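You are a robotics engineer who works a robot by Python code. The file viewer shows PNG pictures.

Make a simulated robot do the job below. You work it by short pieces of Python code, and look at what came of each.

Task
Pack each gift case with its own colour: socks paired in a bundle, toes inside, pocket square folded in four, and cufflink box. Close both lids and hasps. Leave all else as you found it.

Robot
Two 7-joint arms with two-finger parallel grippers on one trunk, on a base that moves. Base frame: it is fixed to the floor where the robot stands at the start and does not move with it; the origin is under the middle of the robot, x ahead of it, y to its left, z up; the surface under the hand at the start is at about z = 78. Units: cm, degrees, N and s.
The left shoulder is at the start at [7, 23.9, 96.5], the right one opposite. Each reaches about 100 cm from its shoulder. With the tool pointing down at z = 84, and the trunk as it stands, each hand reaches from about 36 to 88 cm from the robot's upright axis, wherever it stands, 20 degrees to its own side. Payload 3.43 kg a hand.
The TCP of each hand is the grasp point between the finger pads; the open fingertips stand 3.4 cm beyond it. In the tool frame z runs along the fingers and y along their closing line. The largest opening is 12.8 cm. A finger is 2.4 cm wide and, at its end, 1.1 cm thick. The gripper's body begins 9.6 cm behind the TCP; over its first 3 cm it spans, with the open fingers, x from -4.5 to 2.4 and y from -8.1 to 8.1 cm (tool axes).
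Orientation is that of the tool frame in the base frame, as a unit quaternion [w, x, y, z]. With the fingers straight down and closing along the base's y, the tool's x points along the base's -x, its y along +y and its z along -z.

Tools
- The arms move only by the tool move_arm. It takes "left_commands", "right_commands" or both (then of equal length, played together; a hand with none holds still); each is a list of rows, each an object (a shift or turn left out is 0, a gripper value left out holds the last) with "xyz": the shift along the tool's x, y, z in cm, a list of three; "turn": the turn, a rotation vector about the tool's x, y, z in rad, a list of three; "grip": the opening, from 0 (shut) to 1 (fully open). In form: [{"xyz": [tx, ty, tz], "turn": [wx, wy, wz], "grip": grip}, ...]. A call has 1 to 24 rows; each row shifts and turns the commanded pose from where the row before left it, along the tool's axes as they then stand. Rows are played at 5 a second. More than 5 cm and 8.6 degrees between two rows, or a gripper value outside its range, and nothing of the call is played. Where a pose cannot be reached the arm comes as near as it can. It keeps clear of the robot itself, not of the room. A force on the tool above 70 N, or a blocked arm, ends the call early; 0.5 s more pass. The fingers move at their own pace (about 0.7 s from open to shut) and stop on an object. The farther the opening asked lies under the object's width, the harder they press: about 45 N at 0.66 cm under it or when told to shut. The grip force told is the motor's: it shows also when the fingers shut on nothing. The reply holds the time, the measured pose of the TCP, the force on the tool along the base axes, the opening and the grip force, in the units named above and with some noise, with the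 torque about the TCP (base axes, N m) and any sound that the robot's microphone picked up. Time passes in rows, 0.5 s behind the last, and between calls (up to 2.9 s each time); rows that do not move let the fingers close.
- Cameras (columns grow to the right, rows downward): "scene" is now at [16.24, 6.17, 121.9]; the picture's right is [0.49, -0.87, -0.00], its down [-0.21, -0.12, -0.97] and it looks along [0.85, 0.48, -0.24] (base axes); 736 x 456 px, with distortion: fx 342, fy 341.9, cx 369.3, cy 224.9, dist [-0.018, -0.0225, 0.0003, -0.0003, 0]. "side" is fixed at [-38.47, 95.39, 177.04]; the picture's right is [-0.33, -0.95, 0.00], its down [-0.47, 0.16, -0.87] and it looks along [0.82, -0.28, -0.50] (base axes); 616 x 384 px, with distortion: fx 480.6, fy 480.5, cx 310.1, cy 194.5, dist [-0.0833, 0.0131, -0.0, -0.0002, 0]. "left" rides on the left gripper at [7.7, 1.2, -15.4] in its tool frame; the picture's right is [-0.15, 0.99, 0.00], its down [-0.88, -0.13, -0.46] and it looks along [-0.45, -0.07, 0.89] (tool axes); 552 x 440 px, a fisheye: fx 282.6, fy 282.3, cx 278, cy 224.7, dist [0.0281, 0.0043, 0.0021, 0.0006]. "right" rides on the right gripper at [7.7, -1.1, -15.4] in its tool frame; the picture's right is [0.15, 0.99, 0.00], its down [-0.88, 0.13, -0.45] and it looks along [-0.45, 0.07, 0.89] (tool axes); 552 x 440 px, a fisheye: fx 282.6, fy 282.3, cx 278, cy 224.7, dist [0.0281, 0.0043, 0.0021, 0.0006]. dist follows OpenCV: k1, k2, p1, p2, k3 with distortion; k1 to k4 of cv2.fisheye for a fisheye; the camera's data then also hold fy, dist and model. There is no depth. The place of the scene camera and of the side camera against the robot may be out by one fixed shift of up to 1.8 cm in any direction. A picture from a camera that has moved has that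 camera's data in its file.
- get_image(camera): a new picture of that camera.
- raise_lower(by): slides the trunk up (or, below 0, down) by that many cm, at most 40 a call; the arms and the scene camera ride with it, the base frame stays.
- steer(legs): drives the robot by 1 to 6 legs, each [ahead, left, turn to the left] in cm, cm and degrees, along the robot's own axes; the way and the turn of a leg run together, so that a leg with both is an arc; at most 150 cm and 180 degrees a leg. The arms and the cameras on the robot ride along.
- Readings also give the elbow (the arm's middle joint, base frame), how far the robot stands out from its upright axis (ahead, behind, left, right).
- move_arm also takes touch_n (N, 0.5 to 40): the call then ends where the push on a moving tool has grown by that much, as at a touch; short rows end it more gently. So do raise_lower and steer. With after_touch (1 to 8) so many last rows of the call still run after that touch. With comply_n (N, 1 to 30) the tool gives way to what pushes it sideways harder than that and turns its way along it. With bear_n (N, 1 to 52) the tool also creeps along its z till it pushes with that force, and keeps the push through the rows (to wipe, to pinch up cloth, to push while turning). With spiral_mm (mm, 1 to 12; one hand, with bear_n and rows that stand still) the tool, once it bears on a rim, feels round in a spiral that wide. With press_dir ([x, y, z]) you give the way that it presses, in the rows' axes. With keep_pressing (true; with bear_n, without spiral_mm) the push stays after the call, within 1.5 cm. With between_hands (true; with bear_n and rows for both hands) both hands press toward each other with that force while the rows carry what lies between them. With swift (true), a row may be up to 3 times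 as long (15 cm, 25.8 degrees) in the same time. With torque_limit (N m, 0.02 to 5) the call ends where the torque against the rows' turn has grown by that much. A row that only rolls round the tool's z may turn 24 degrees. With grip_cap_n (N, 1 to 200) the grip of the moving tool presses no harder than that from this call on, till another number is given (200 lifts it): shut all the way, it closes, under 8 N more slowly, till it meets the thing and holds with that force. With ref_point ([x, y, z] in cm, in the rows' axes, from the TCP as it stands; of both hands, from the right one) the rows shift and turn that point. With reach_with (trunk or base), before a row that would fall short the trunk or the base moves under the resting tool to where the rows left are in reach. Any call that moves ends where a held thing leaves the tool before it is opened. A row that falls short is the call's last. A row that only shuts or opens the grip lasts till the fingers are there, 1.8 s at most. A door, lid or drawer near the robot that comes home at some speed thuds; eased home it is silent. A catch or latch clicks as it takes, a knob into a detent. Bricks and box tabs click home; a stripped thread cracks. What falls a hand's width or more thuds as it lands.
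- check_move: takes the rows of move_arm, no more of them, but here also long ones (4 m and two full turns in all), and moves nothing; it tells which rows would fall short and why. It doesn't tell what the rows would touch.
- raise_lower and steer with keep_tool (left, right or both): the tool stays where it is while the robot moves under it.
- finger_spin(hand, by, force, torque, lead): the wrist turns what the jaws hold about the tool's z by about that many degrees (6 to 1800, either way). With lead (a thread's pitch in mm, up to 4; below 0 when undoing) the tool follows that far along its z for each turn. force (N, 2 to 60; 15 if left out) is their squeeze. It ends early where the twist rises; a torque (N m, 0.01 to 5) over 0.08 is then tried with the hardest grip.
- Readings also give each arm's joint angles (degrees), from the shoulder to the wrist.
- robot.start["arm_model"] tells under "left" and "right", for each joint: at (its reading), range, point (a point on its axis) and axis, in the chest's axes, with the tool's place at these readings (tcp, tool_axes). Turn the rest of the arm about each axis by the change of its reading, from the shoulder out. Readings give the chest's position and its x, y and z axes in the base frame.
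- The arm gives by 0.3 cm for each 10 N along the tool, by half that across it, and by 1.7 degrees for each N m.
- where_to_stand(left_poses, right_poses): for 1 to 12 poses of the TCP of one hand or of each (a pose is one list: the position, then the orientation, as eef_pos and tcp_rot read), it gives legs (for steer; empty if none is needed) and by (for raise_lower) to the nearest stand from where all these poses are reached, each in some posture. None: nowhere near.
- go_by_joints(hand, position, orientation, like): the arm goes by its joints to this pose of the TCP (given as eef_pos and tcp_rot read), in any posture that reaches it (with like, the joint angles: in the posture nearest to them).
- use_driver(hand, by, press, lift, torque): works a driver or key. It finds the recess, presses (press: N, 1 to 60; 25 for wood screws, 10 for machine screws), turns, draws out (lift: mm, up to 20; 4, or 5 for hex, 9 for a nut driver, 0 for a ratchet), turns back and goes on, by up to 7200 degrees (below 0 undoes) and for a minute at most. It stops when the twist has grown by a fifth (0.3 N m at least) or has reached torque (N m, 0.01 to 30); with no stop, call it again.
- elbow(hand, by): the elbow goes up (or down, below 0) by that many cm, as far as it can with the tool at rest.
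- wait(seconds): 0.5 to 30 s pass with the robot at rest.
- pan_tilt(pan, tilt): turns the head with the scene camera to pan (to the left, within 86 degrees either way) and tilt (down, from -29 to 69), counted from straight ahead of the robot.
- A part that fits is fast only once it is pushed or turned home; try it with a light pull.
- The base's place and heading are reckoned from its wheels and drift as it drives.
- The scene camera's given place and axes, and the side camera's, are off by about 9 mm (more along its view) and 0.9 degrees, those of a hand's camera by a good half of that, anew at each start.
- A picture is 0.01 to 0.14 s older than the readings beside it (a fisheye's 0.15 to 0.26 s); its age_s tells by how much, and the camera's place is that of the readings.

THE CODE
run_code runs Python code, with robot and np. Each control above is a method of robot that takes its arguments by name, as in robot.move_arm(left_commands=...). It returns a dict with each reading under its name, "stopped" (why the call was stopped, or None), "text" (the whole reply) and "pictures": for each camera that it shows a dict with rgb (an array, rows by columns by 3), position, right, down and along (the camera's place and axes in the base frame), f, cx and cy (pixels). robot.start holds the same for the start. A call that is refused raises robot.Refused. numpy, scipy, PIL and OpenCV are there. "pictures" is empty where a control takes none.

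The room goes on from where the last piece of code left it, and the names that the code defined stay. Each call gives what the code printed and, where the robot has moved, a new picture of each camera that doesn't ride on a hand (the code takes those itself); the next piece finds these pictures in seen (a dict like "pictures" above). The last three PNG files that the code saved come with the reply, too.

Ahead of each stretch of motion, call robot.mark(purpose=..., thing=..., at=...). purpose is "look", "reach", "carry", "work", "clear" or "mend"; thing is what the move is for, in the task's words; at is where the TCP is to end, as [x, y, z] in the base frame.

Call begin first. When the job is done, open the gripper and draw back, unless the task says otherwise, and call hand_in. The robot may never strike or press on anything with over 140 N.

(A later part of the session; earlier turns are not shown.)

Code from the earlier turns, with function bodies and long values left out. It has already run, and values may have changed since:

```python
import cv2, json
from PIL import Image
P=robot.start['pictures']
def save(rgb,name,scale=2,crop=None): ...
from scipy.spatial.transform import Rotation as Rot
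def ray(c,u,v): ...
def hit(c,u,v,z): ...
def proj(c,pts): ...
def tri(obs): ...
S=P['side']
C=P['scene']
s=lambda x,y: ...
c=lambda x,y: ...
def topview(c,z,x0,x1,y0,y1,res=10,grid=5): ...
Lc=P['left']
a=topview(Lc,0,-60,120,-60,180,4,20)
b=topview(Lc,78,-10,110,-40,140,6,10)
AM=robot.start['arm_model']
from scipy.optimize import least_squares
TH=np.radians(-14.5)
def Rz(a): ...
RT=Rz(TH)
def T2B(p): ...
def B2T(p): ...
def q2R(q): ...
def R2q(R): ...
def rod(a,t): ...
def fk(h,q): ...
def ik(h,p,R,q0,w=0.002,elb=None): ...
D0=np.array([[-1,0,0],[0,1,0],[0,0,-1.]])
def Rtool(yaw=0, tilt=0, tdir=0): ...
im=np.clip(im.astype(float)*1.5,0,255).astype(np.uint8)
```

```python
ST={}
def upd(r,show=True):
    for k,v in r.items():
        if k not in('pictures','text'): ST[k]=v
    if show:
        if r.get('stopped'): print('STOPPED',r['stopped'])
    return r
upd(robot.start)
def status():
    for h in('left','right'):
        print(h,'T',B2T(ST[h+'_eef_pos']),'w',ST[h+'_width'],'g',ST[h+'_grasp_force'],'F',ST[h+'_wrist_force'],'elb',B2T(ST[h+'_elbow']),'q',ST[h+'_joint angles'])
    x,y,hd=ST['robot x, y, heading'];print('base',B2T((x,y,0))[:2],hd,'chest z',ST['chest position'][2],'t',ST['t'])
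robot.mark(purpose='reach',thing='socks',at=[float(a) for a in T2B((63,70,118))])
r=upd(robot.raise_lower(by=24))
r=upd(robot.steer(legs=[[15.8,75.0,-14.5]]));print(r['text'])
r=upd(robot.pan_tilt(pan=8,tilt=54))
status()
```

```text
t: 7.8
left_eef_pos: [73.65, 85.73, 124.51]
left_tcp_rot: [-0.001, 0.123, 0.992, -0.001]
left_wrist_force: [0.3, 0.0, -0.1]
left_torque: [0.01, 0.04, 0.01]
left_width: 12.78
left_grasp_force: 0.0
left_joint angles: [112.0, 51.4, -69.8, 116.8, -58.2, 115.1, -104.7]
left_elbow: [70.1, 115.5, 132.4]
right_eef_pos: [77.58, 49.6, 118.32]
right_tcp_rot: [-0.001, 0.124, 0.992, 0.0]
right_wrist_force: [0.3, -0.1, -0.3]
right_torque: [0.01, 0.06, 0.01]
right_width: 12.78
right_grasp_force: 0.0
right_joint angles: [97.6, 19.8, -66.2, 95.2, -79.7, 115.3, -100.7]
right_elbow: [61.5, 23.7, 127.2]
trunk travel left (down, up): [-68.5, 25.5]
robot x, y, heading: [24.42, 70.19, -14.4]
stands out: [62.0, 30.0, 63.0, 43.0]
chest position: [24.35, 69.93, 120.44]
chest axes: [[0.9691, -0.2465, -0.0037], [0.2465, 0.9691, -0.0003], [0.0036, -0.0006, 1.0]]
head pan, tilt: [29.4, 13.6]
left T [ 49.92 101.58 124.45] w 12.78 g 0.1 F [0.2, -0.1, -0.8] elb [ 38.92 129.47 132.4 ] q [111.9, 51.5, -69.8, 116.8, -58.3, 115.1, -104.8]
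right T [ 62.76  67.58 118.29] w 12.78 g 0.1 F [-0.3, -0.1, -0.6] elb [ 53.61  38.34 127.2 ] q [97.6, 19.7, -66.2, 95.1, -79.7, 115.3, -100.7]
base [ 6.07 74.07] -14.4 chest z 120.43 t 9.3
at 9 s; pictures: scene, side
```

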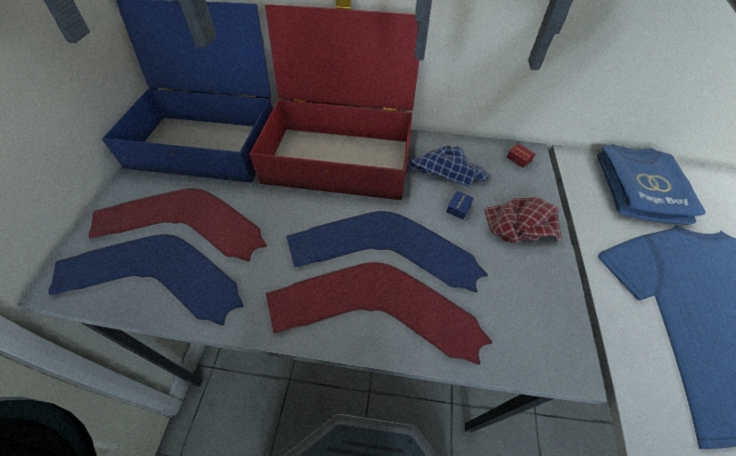

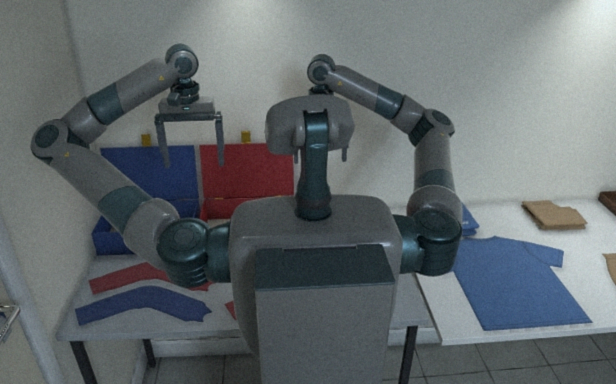

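```python
def cam(name,n=4):
    cs=[robot.get_image(camera=name)['pictures'][name] for i in range(n)]
    c=dict(cs[-1]);c['rgb']=np.mean([np.asarray(k['rgb'],float) for k in cs],0).round().astype(np.uint8)
    for k in('position','right','down','along'): c[k]=B2T(np.mean([x[k] for x in cs],0))
    return c   # in the table frame
def toT(c):
    c=dict(c)
    for k in('position','right','down','along'): c[k]=B2T(c[k])
    return c
def br(im,g=1.4): return np.clip(np.asarray(im,float)*g,0,255).astype(np.uint8)
ZT=78.0
C1=cam('scene',6);L1=cam('left');R1=cam('right')
print(C1['position'],C1['along'])
Image.fromarray(br(topview(C1,ZT,28,102,32,152,13,5))).save('a.png')
save(br(np.hstack([L1['rgb'],R1['rgb']]),1.2),'b.png',1.6)
save(br(C1['rgb']),'c.png',3,(20,0,620,410))
```

```text
[ 20.25  75.2  138.02] [ 0.58  0.08 -0.81]
at 9 s; pictures: a.png, b.png, c.png
```

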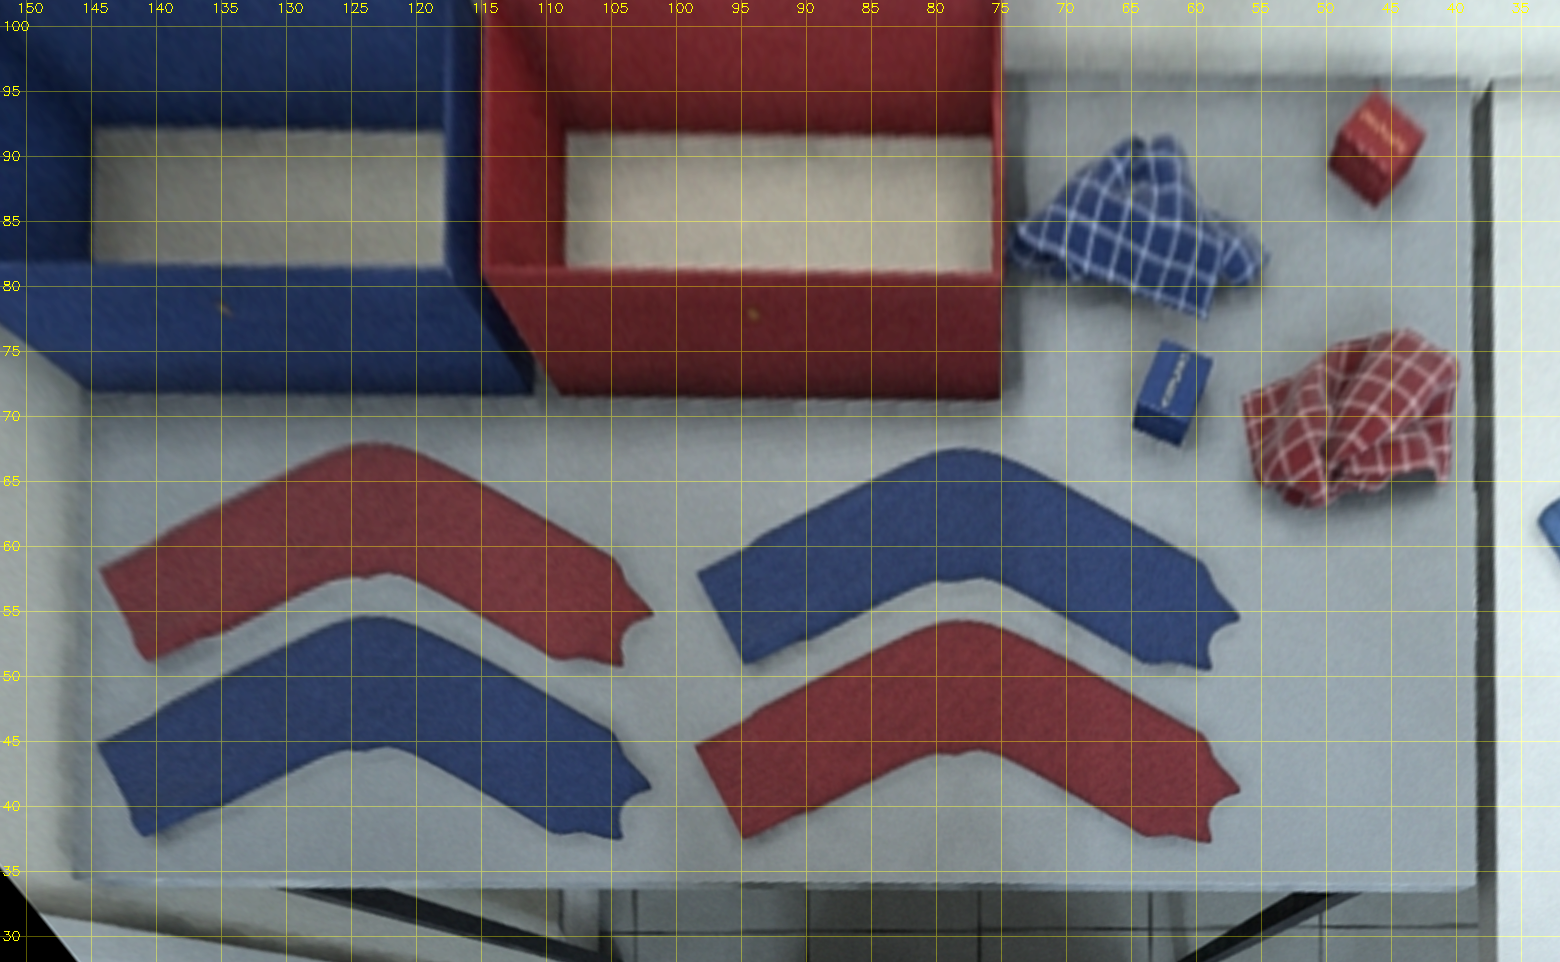

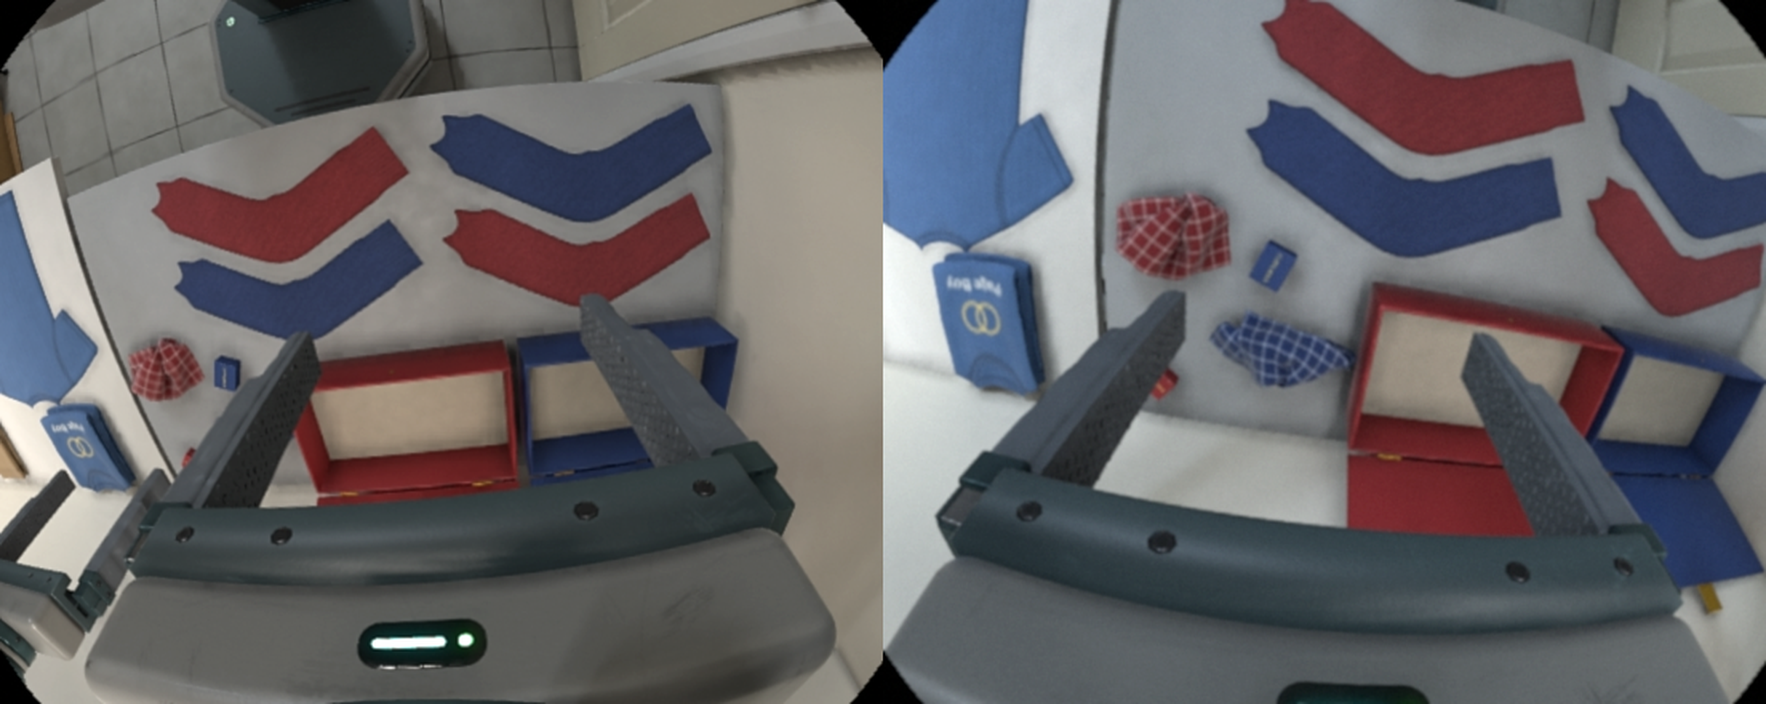

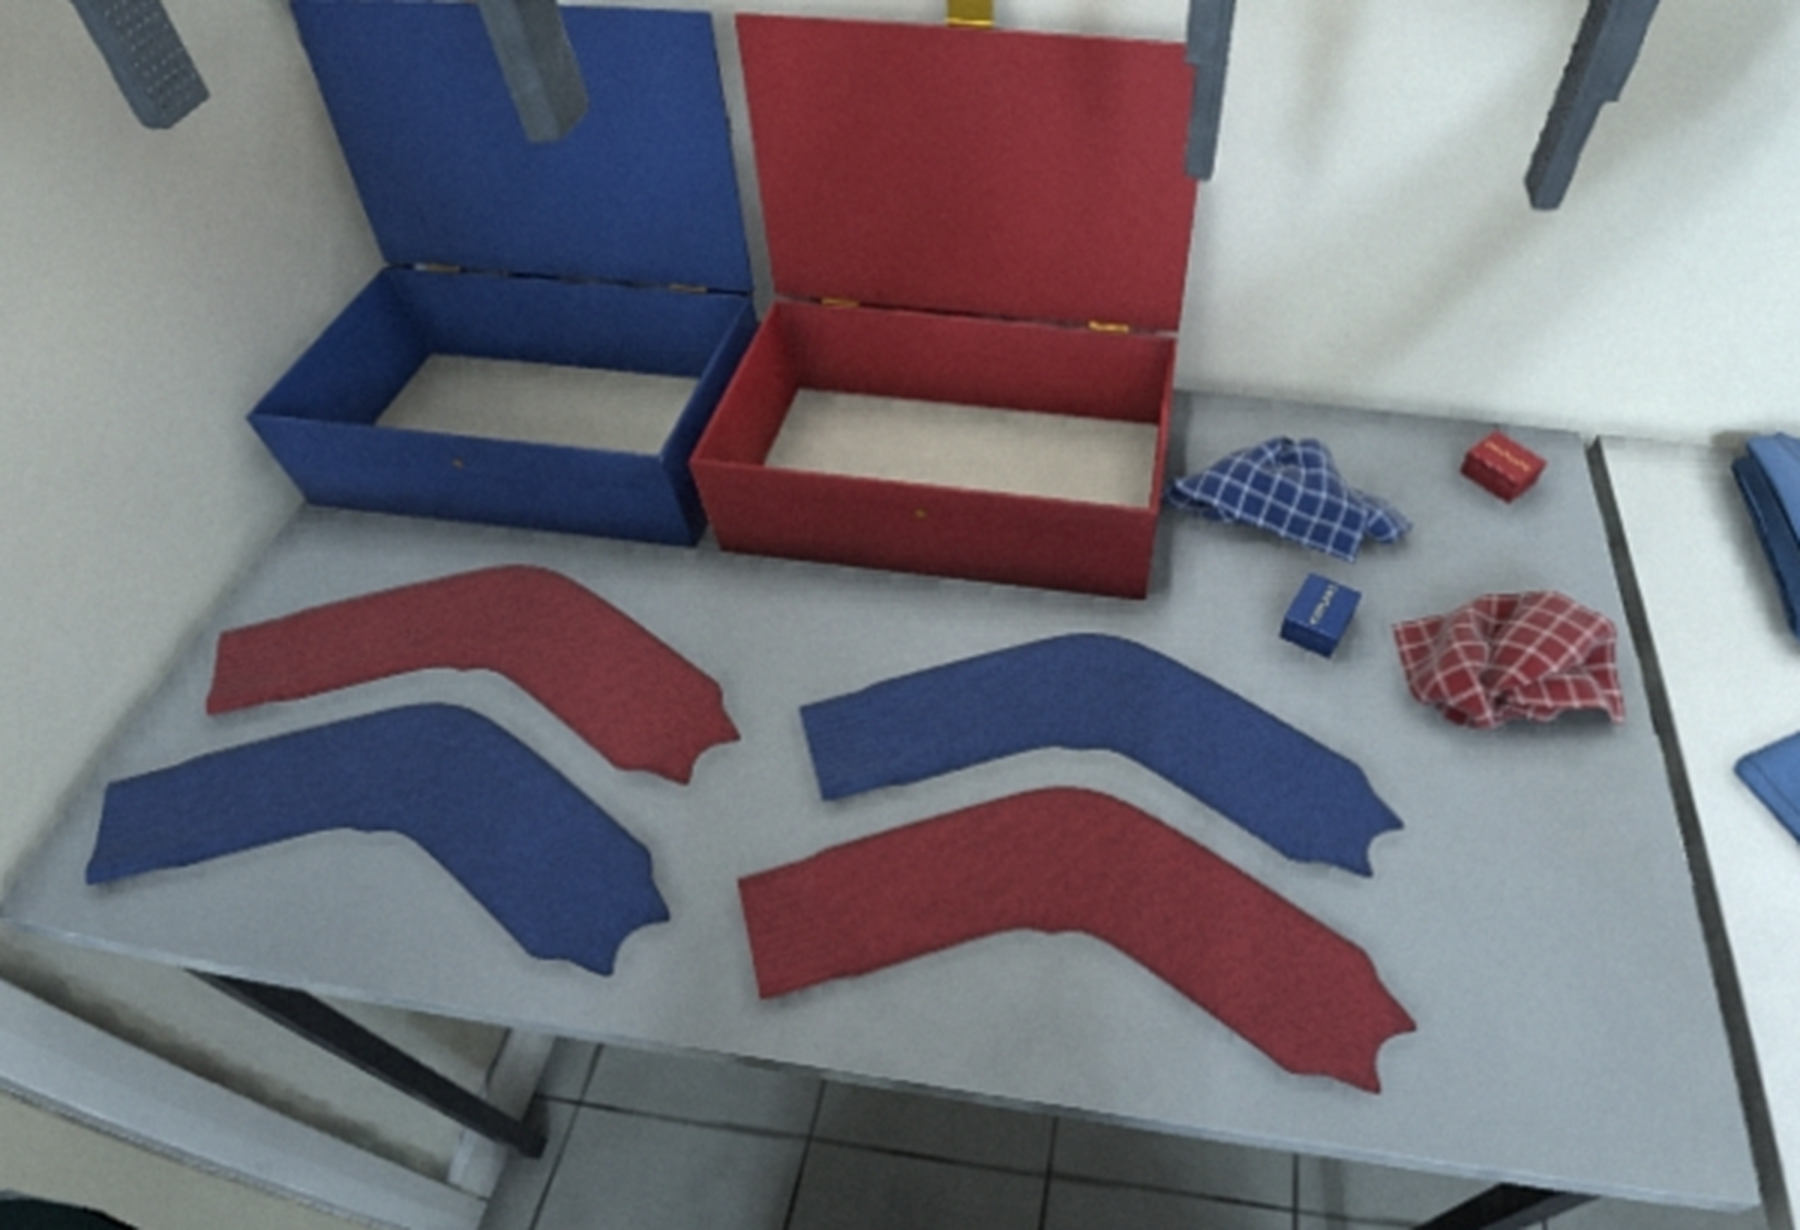

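```python
Image.fromarray(br(topview(L1,ZT,28,102,32,152,13,5),1.2)).save('a.png')
Image.fromarray(br(topview(R1,ZT,28,102,32,152,13,5),1.2)).save('b.png')
```

```text
at 9 s; pictures: a.png, b.png
```

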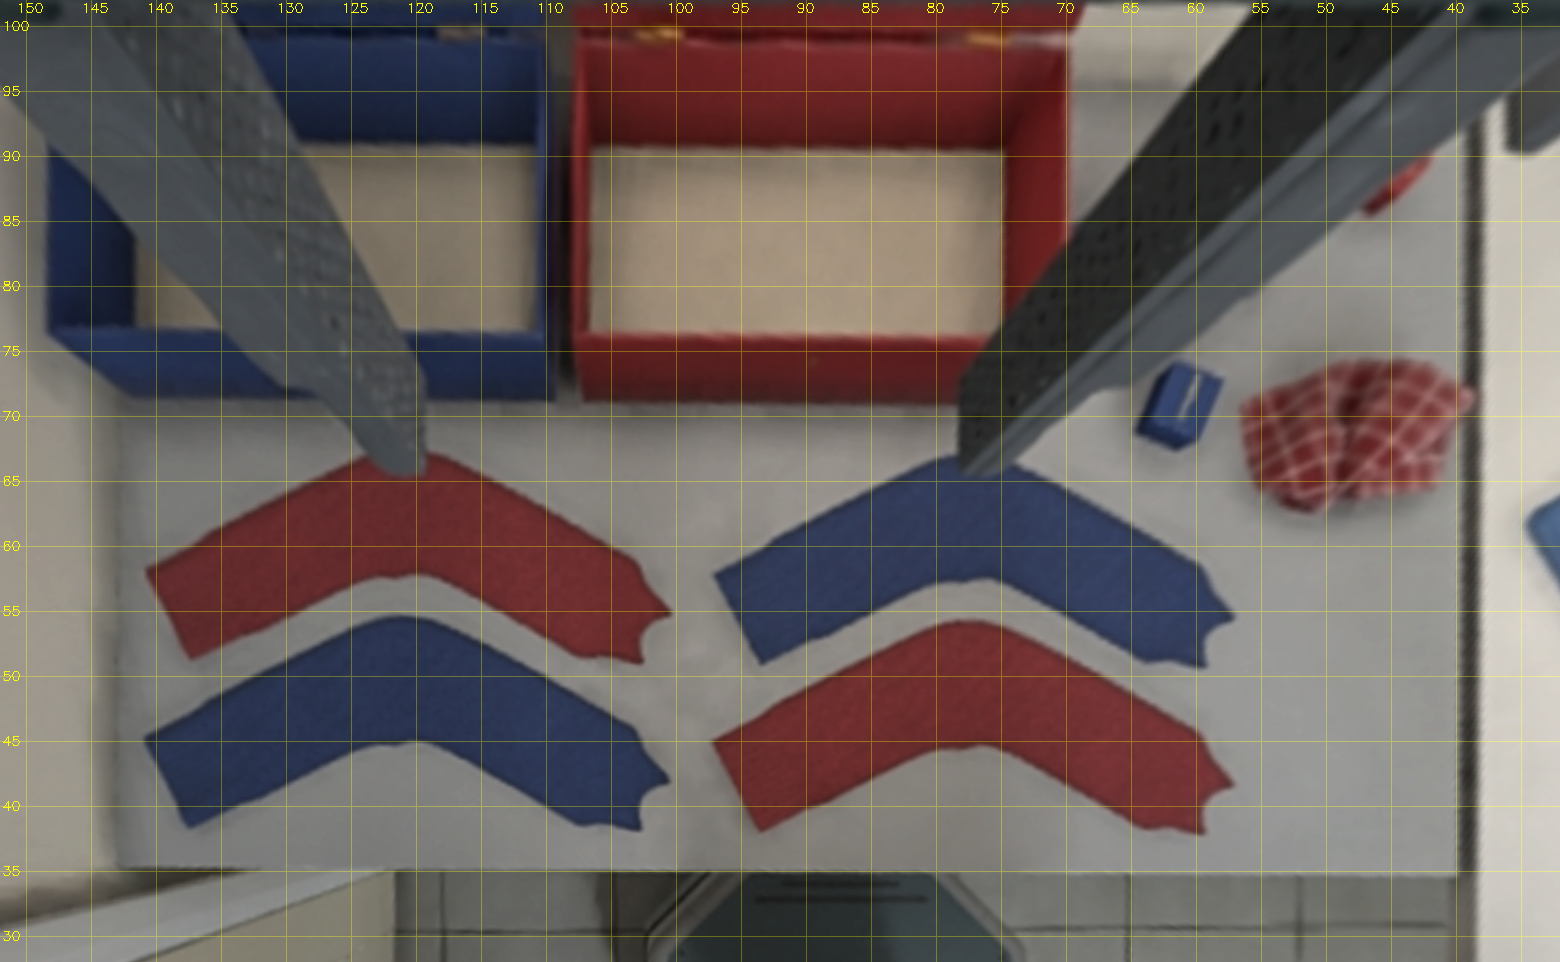

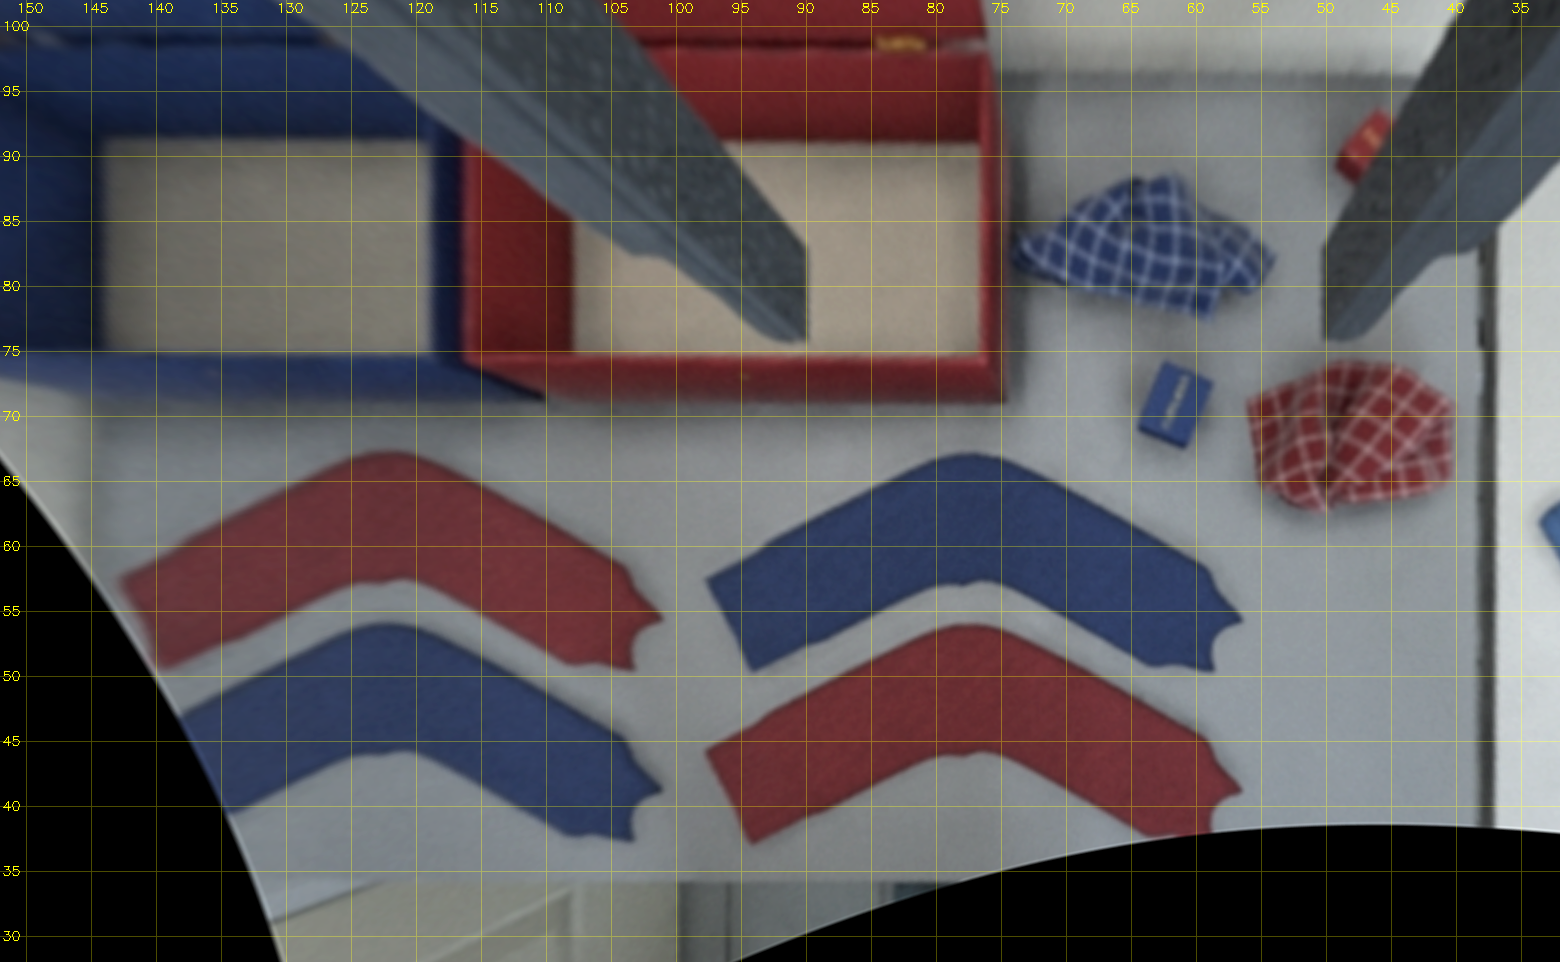

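```python
def tv2px(c,x,y,z=78,x1=102,y1=152,res=13): return proj(c,[(x1-y/res,y1-x/res,z)])[0]
names=['RLc_far','RLc_near','RLt1','RLt2','BLc_far','BLc_near','BLt1','BLt2','BRc_far','BRc_near','BRt1','BRt2','RRc_far','RRc_near','RRt1','RRt2']
oc=[(100,569),(146,661),(655,614),(623,667),(97,745),(143,837),(652,788),(622,840),(697,573),(744,665),(1241,618),(1212,671),(695,746),(743,839),(1241,791),(1211,843)]
ol=[(145,569),(191,660),(672,613),(643,664),(143,737),(189,828),(670,781),(641,831),(714,574),(762,665),(1236,618),(1207,668),(712,741),(761,833),(1236,785),(1206,835)]
orr=[(118,578),(164,671),(663,619),(634,671),None,None,(663,791),(634,843),(705,579),(752,672),(1243,621),(1215,673),(705,751),(752,844),(1243,792),None]
def show_marks(c,pts,name,scale=3,crop=None):
    im=cv2.resize(br(c['rgb'],1.3),None,fx=scale,fy=scale,interpolation=cv2.INTER_CUBIC)
    for p in proj(c,pts): cv2.circle(im,(int(round((p[0]+.5)*scale-.5)),int(round((p[1]+.5)*scale-.5))),2,(0,255,0),-1)
    if crop: im=im[int(crop[1]*scale):int(crop[3]*scale),int(crop[0]*scale):int(crop[2]*scale)]
    if name: Image.fromarray(im).save(name)
    return im
def pose(h): return B2T(ST[h+'_eef_pos']),RT.T@q2R(ST[h+'_tcp_rot'])
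def tips(h):
    p,R=pose(h);w=ST[h+'_width']/2
    return np.array([p+R@np.array([x,s*(w+t),3.4]) for s in(1,-1) for x in(-1.2,1.2) for t in(0,1.1)])
a=show_marks(C1,np.vstack([tips('left'),tips('right')]),None,4,(20,0,240,80))
b=show_marks(C1,np.vstack([tips('left'),tips('right')]),None,4,(380,0,600,80))
Image.fromarray(np.vstack([a,b])).resize((1320,960)).save('a.png')
a=show_marks(L1,np.vstack([tips('left'),tips('right')]),None,4,(0,160,420,320))
b=show_marks(R1,np.vstack([tips('left'),tips('right')]),None,4,(0,160,420,320))
Image.fromarray(np.vstack([a,b])).save('b.png')
for n,a,b,c_ in zip(names,oc,ol,orr):
    if c_: print(n,*tri([(L1,*tv2px(L1,*b)),(R1,*tv2px(R1,*c_))]),*tri([(C1,*tv2px(C1,*a)),(R1,*tv2px(R1,*c_))]))
```

```text
RLc_far [ 57.46 139.1   80.8 ] [0.05133957254026581, 0.05133957254028852] [ 57.64 143.14  78.4 ] [0.4715423345241217, 0.4715423345240847]
RLc_near [ 50.72 135.65  80.89] [0.10104142231441852, 0.10104142231442854] [ 50.52 139.35  78.64] [0.5019353997452647, 0.5019353997452541]
RLt1 [ 54.5  100.33  79.16] [0.11307110563880637, 0.11307110563877944] [ 54.46 101.19  78.25] [0.30126554959660745, 0.30126554959660173]
RLt2 [ 50.62 102.5   79.19] [0.14579387707152164, 0.14579387707151714] [ 50.47 103.64  78.05] [0.38329256759455416, 0.38329256759455804]
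BLt1 [ 41.68 100.41  79.09] [0.2681327064411727, 0.26813270644115345] [ 41.22 101.42  78.02] [0.38691583455195716, 0.3869158345519866]
BLt2 [ 37.84 102.58  79.14] [0.3347336941215215, 0.33473369412153053] [ 37.21 103.68  78.04] [0.41646476596801524, 0.4164647659679814]
BRc_far [57.49 97.16 79.13] [0.07951225775207559, 0.07951225775207153] [57.53 97.93 78.34] [0.3155440273763045, 0.3155440273762745]
BRc_near [50.54 93.55 79.31] [0.13090544180201485, 0.13090544180202826] [50.43 94.26 78.52] [0.3359351941272018, 0.3359351941272172]
BRt1 [54.41 56.34 77.33] [0.20385693469237695, 0.20385693469236468] [54.26 56.55 78.34] [0.09653787503429703, 0.0965378750342871]
BRt2 [50.45 58.56 77.35] [0.2899007224746726, 0.2899007224746781] [50.28 58.69 78.18] [0.12561718337017094, 0.12561718337016667]
RRc_far [44.7  97.24 79.1 ] [0.27021536960369874, 0.2702153696037172] [44.35 98.04 78.26] [0.37908244110800726, 0.3790824411080458]
RRc_near [37.77 93.57 79.34] [0.2671047043829581, 0.2671047043829585] [37.24 94.37 78.34] [0.3569448440164192, 0.3569448440164147]
RRt1 [41.32 56.47 77.66] [0.33789997365154195, 0.3378999736515433] [41.12 56.48 78.07] [0.07891392150442109, 0.07891392150440849]
at 9 s; pictures: a.png, b.png
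```

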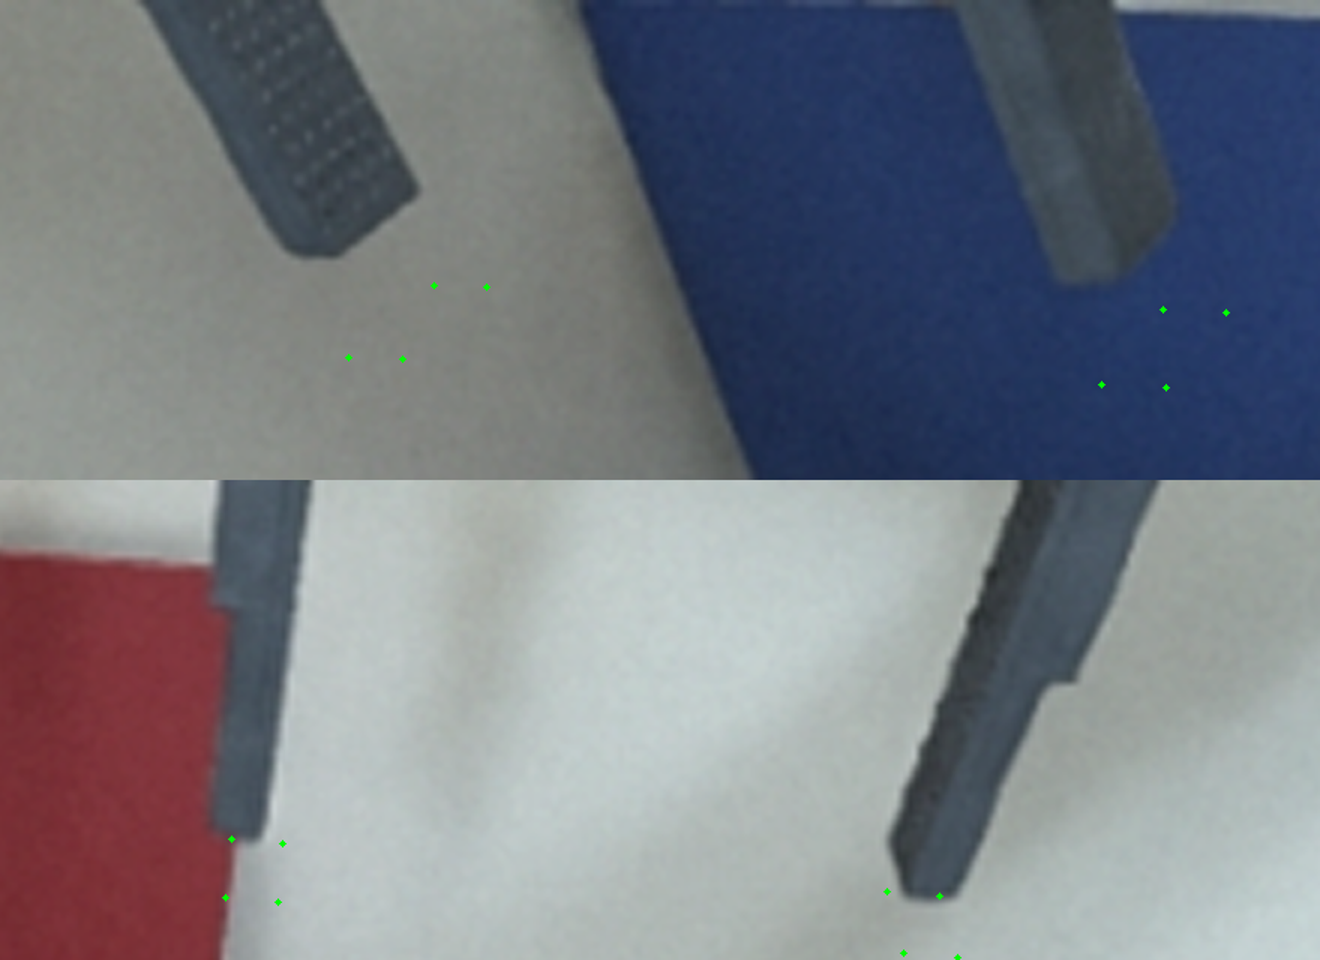

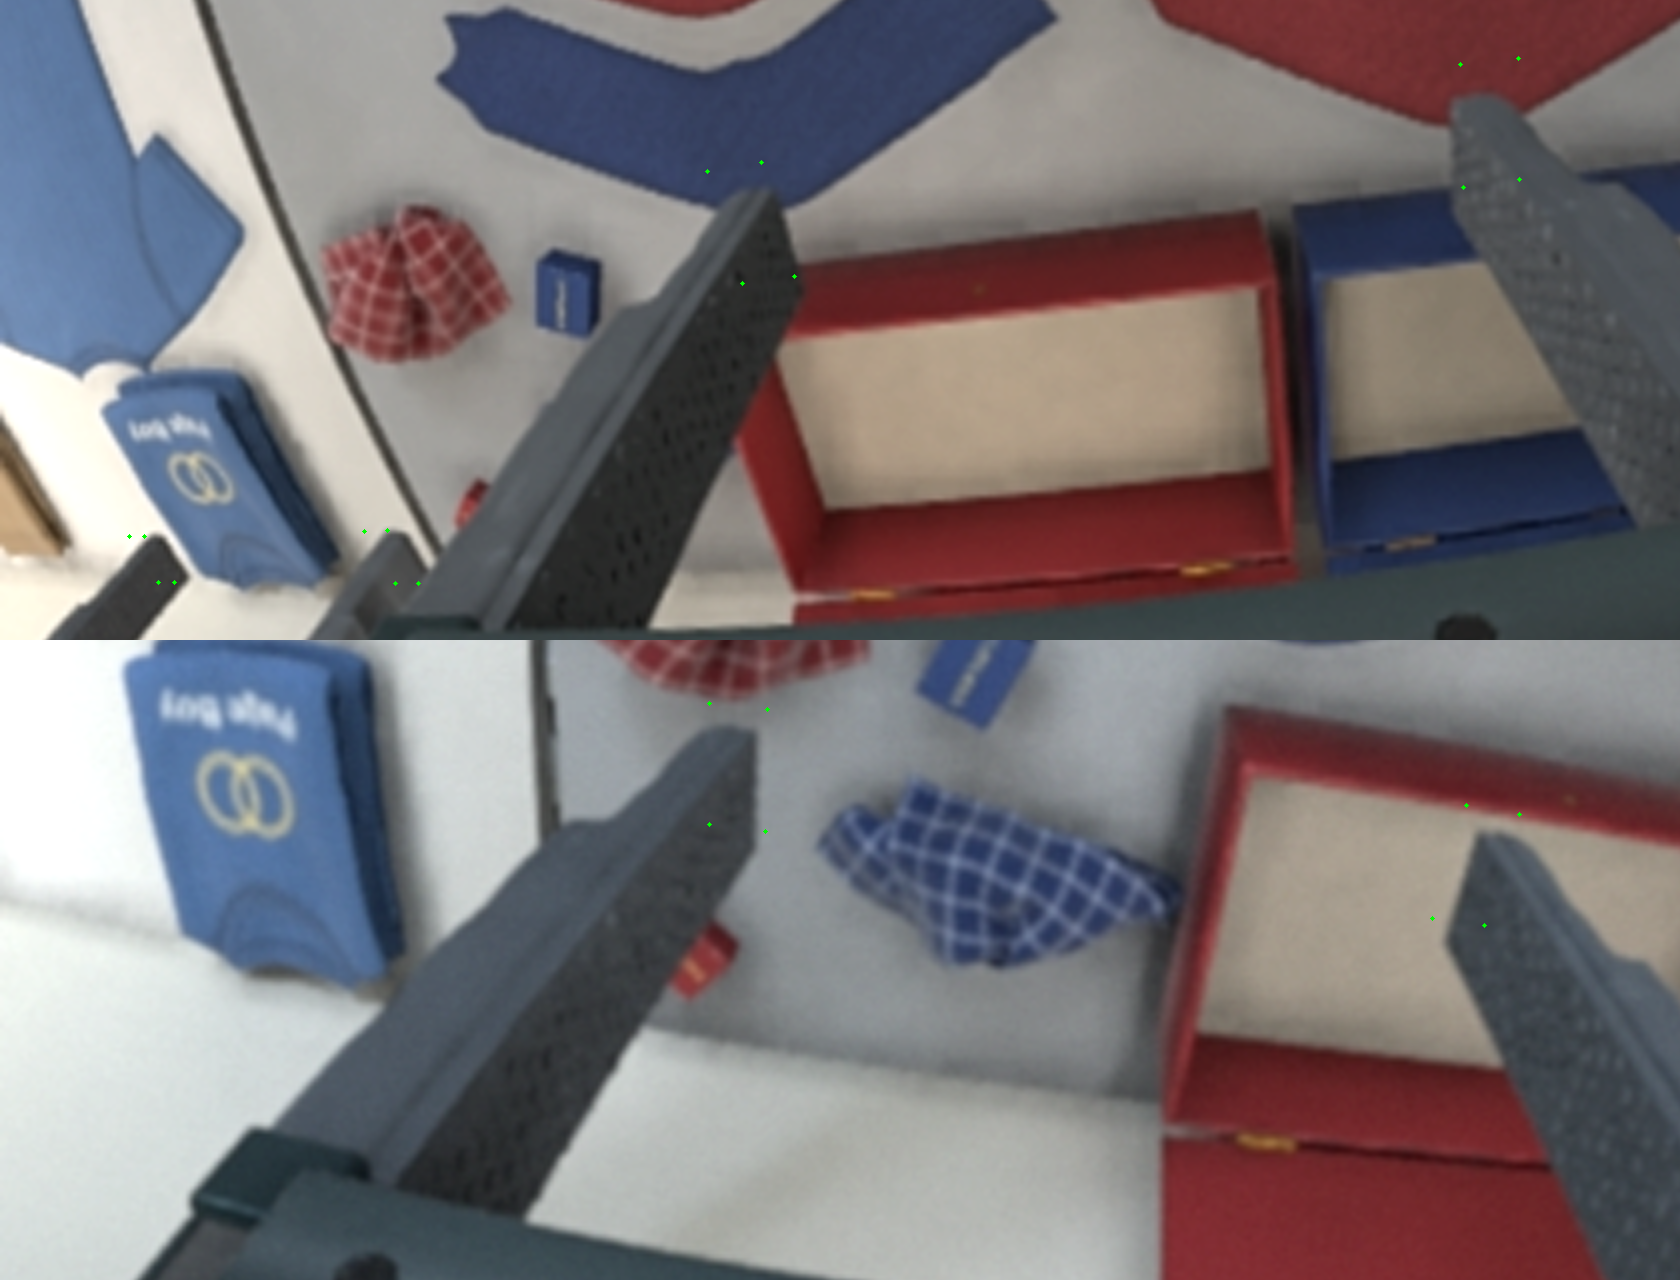

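```python
def corr(c,e):
    c=dict(c);A=np.array([c['right'],c['down'],c['along']]).T
    c['position']=c['position']+A@e[:3]
    A2=A@Rot.from_rotvec(np.radians(e[3:6])).as_matrix()
    c['right'],c['down'],c['along']=A2.T
    return c
def tipc(h,s,x,t=0,tz=3.4):
    p,R=pose(h);return p+R@np.array([x,s*(ST[h+'_width']/2+t),tz])
sa=lambda x,y:(20+(x+.5)/6-.5,(y+.5)/6-.5); sb=lambda x,y:(380+(x+.5)/6-.5,(y-480+.5)/6-.5)
la=lambda x,y:((x+.5)/4-.5,160+(y+.5)/4-.5); ra=lambda x,y:((x+.5)/4-.5,160+(y-640+.5)/4-.5)
KN=[(0,tipc('left',1,1.15),sa(340,258)),(0,tipc('left',1,-1.15),sa(420,190)),(0,tipc('left',-1,1.15),sa(1060,281)),
(0,tipc('right',1,1.15),sb(262,838)),(0,tipc('right',-1,1.15),sb(905,897)),(0,tipc('right',-1,-1.15),sb(890,845)),
(1,tipc('left',-1,1.15),la(773,189)),(1,tipc('left',-1,-1.15),la(802,293)),(1,tipc('left',1,1.15),la(1454,99)),(1,tipc('left',1,-1.15),la(1455,212)),
(1,tipc('right',-1,1.15),la(160,536)),(1,tipc('right',-1,-1.15),la(188,578)),
(2,tipc('right',-1,1.15),ra(755,732)),(2,tipc('right',-1,-1.15),ra(755,845)),(2,tipc('right',1,1.15),ra(1480,833)),(2,tipc('right',1,-1.15),ra(1445,942))]
CS=[C1,L1,R1];OB=[]
for i,lst in enumerate((oc,ol,orr)):
    for j,o in enumerate(lst):
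        if o: OB.append((i,j,tv2px(CS[i],*o)))
p0=np.array([(102-y/13,152-x/13) for x,y in oc])
def res(x):
    E=x[:18].reshape(3,6);z=x[18];pts=x[19:].reshape(-1,2);cs=[corr(CS[i],E[i]) for i in range(3)]
    r=[(proj(cs[i],[(*pts[j],z)])[0]-uv)/0.5 for i,j,uv in OB]
    r+=[(proj(cs[i],[p])[0]-uv)/1.2 for i,p,uv in KN]
    r+=[E[0]/np.array([1,1,1,.7,.7,.7]),E[1]/.45,E[2]/.45]
    return np.concatenate(r)
sol=least_squares(res,np.r_[np.zeros(18),78.3,p0.ravel()])
E=sol.x[:18].reshape(3,6);print(E,sol.x[18],np.sqrt(np.mean(sol.fun**2)));print(sol.fun[2*len(OB):2*len(OB)+2*len(KN)].reshape(-1,2)*1.2)
print(dict(zip(names,np.round(sol.x[19:].reshape(-1,2),1).tolist())))
print('sd z',np.sqrt(np.linalg.inv(sol.jac.T@sol.jac)[18,18]))
CE={'scene':E[0],'left':E[1],'right':E[2]}
cam0=cam
def cam(name,n=4): return corr(cam0(name,n),CE[name]) if name in CE else cam0(name,n)
C1c,L1c,R1c=[corr(CS[i],E[i]) for i in range(3)]
ZT=sol.x[18]
Image.fromarray(br(topview(C1c,ZT,28,102,32,152,13,5))).save('a.png')
```

```text
[[-0.1   1.19  1.18  0.47  0.73 -0.41]
 [ 0.08 -0.35 -0.81  0.18 -0.24 -0.44]
 [ 0.06 -0.28  0.61  0.46 -0.21 -0.1 ]] 78.37809575698283 0.5717609303997518
[[-0.86 -0.81]
 [ 0.1  -0.57]
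 [-1.05 -0.55]
 [ 1.6   0.57]
 [ 0.07  0.54]
 [-0.24 -0.33]
 [ 0.71 -0.42]
 [ 1.01 -0.25]
 [-1.09 -0.11]
 [-0.77 -0.28]
 [ 0.3   0.15]
 [ 0.19  0.56]
 [ 0.74 -0.43]
 [ 0.21  1.32]
 [-0.81 -0.89]
 [-0.44 -0.26]]
{'RLc_far': [57.1, 140.6], 'RLc_near': [50.2, 137.2], 'RLt1': [54.0, 100.0], 'RLt2': [50.0, 102.3], 'BLc_far': [44.1, 140.7], 'BLc_near': [37.2, 137.3], 'BLt1': [41.0, 100.2], 'BLt2': [37.1, 102.4], 'BRc_far': [57.0, 96.9], 'BRc_near': [50.1, 93.3], 'BRt1': [53.9, 56.3], 'BRt2': [49.9, 58.5], 'RRc_far': [44.1, 97.0], 'RRc_near': [37.1, 93.3], 'RRt1': [40.9, 56.3], 'RRt2': [37.0, 58.6]}
sd z 0.23758289137684294
at 9 s; pictures: a.png
```

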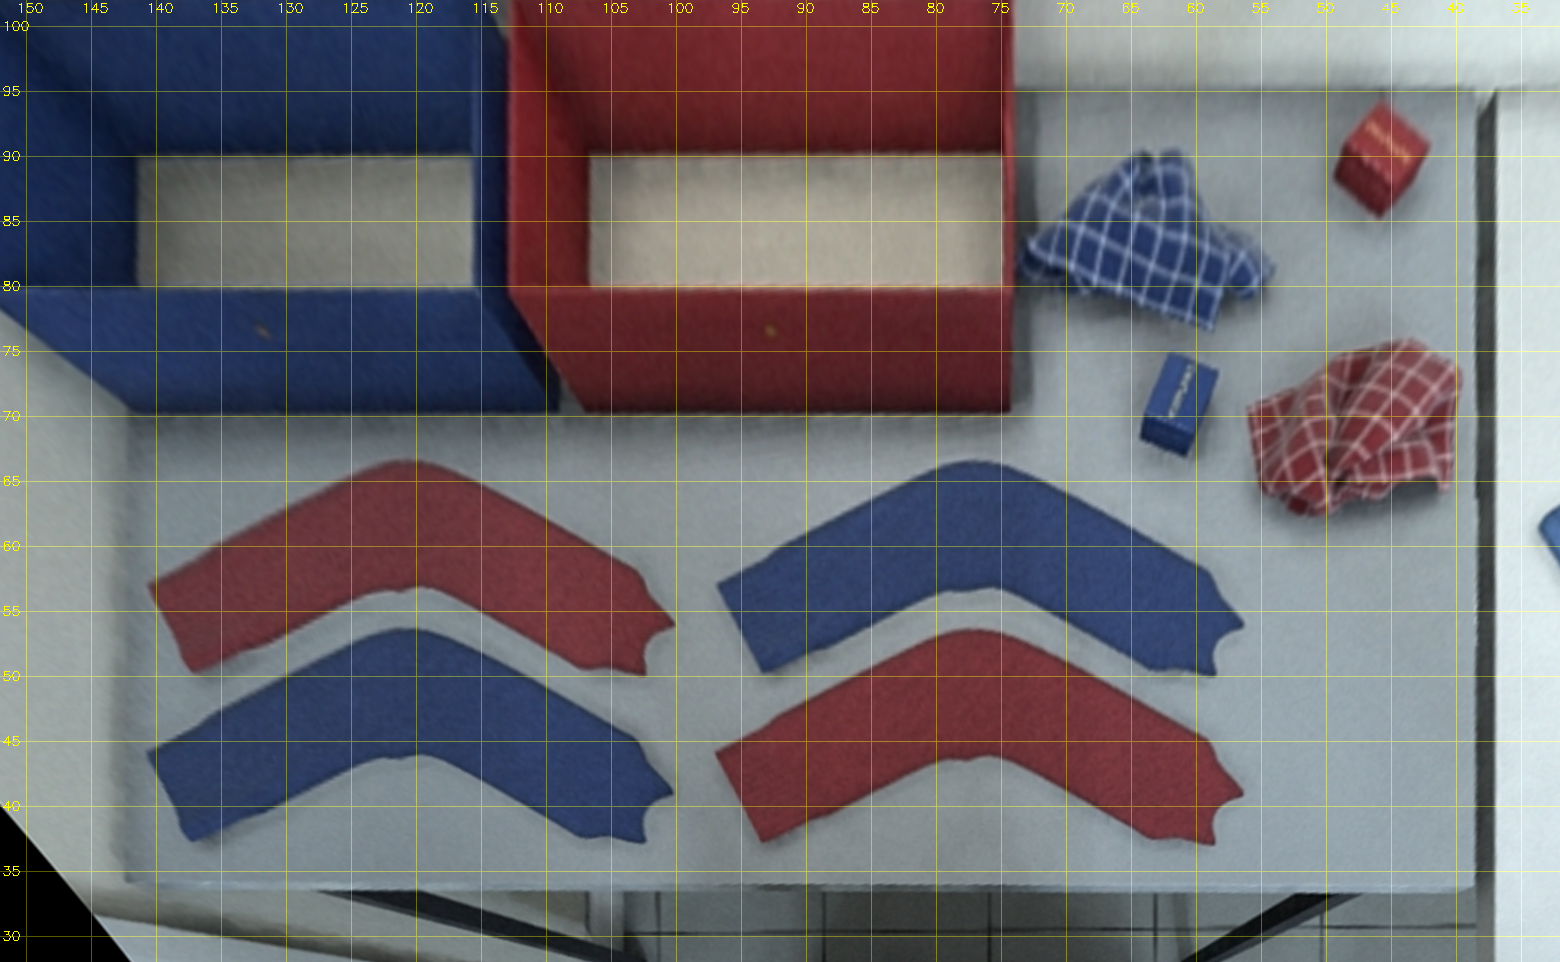

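```python
from scipy.spatial.transform import Slerp
from scipy.interpolate import PchipInterpolator
TZ=3.4;WMAX=12.8
GR={'left':1.0,'right':1.0}
def tip(h):
    p,R=pose(h);return p+R[:,2]*TZ,R
def plan(h,wps,v=20,w=38,n=None,start=None,ease=True):
    """wps: list of (fingertip point, R or None, opening cm or None); returns list of (tcp,R,grip)"""
    p0,R0=start if start is not None else tip(h)
    Ps=[np.array(p0,float)];Rs=[R0];Gs=[GR[h]]
    for wp in wps:
        wp=list(wp)+[None]*(3-len(wp))
        Ps.append(np.array(wp[0],float));Rs.append(Rs[-1] if wp[1] is None else wp[1]);Gs.append(Gs[-1] if wp[2] is None else wp[2]/WMAX)
    d=[max(np.linalg.norm(Ps[i+1]-Ps[i])/v,np.degrees(Rot.from_matrix(Rs[i].T@Rs[i+1]).magnitude())/w,0.05) for i in range(len(Ps)-1)]
    t=np.r_[0,np.cumsum(d)];fp=PchipInterpolator(t,np.array(Ps));sl=Slerp(t,Rot.from_matrix(np.array(Rs)))
    N=n or max(1,int(np.ceil(t[-1]*5))+(1 if ease else 0))
    while True:
        if ease and N>=4:
            wv=np.ones(N);wv[0]=.55;wv[-1]=.4;wv[-2]=.8
        else: wv=np.ones(N)
        ts=np.minimum(np.cumsum(wv)/wv.sum()*t[-1],t[-1])
        out=[]
        for x in ts:
            R=sl(x).as_matrix();out.append((fp(x)-R[:,2]*TZ,R,float(np.clip(np.interp(x,t,Gs),0,1))))
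        pp,RR=Ps[0]-R0[:,2]*TZ,R0;ok=True
        for p,R,g in out:
            if np.linalg.norm(p-pp)>4.95 or np.degrees(Rot.from_matrix(RR.T@R).magnitude())>8.5: ok=False
            pp,RR=p,R
        if ok: return out
        N+=1
def rows(h,pl,start=None):
    pp,RR=start if start is not None else pose(h);out=[]
    for p,R,g in pl:
        out.append({'xyz':[float(a) for a in RR.T@(p-pp)],'turn':[float(a) for a in Rot.from_matrix(RR.T@R).as_rotvec()],'grip':round(g,3)});pp,RR=p,R
    return out
def mark(purpose,thing,tippt,R=None):
    p=np.array(tippt,float)-(R[:,2] if R is not None else np.array([0,0,-1]))*TZ
    robot.mark(purpose=purpose,thing=thing,at=[round(float(a),1) for a in T2B(p)])
def sounds(r):
    for l in r['text'].split('\n'):
        k=l.split(':')[0]
        if k not in robot.start and l.strip(): print('  >',l)
    for k in r:
        if k not in robot.start: print('  >>',k,r[k])
def play(pls,**kw):
    hs=list(pls);N=max(len(pls[h]) for h in hs)
    rw={h:rows(h,pls[h]+[pls[h][-1]]*(N-len(pls[h]))) for h in hs}
    nch=int(np.ceil(N/24));cuts=[int(round(i*N/nch)) for i in range(nch+1)]
    for a,b in zip(cuts[:-1],cuts[1:]):
        r=upd(robot.move_arm(**{h+'_commands':rw[h][a:b] for h in hs},**kw));sounds(r)
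        for h in hs: GR[h]=rw[h][b-1]['grip']
        if r.get('stopped'): break
    return r
def go(h,wps,v=20,w=38,**kw): return play({h:plan(h,wps,v,w)},**kw)
def plan2(lw,rw,v=20,w=38):
    a=plan('left',lw,v,w);b=plan('right',rw,v,w)
    for k in range(5):
        n=max(len(a),len(b))
        if len(a)==len(b): break
        a=plan('left',lw,v,w,n);b=plan('right',rw,v,w,n)
    return {'left':a,'right':b}
def go2(lw,rw,v=20,w=38,**kw): return play(plan2(lw,rw,v,w),**kw)
def chk(pls):
    N=max(len(p) for p in pls.values());kw={}
    for h,p in pls.items():
        p=p+[p[-1]]*(N-len(p));idx=sorted(set(np.linspace(0,N-1,min(N,24)).round().astype(int)))
        kw[h+'_commands']=rows(h,[p[i] for i in idx])
    r=robot.check_move(**kw);print('CHECK',r['text'][:700]);return r
def status(hs=('left','right')):
    for h in hs:
        p,R=tip(h)
        print(h,'tip',p,'z',R[:,2],'y',R[:,1],'w',ST[h+'_width'],'g',ST[h+'_grasp_force'],'F',B2T(ST[h+'_wrist_force']),'elb',B2T(ST[h+'_elbow']),'q',np.round(ST[h+'_joint angles']).astype(int))
    x,y,hd=ST['robot x, y, heading'];print('base',B2T((x,y,0))[:2],hd,'chest z',ST['chest position'][2],'t',ST['t'],'out',ST['stands out'])
Rg=Rtool(-28);g=np.array([41.2,105.1,78.3])
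mark('reach','blue sock',g+[0,0,2],Rg)
r=upd(robot.steer(legs=[[0,-6,0]]));sounds(r)
pl=plan('left',[((43,99,100),Rtool(-18),6),(g+[0,0,7],Rg,4.2),(g+[0,0,2],Rg,4.2)])
print(len(pl));chk({'left':pl})
status()
```

```text
12
CHECK every row is in reach
left tip [ 49.88  95.81 121.03] z [-0. -0. -1.] y [-0.01  1.   -0.  ] w 12.78 g 0.1 F [ 0.05  0.22 -0.2 ] elb [ 38.9  123.58 132.4 ] q [ 112   52  -70  117  -58  115 -105]
right tip [ 62.74  61.82 114.89] z [-0. -0. -1.] y [-0.  1. -0.] w 12.78 g 0.1 F [ 0.05 -0.19  0.  ] elb [ 53.56  32.55 127.2 ] q [  98   20  -66   95  -80  115 -101]
base [ 6.12 68.26] -14.6 chest z 120.43 t 11.1 out [62.0, 30.0, 64.0, 43.0]
at 11 s; pictures: scene, side
```

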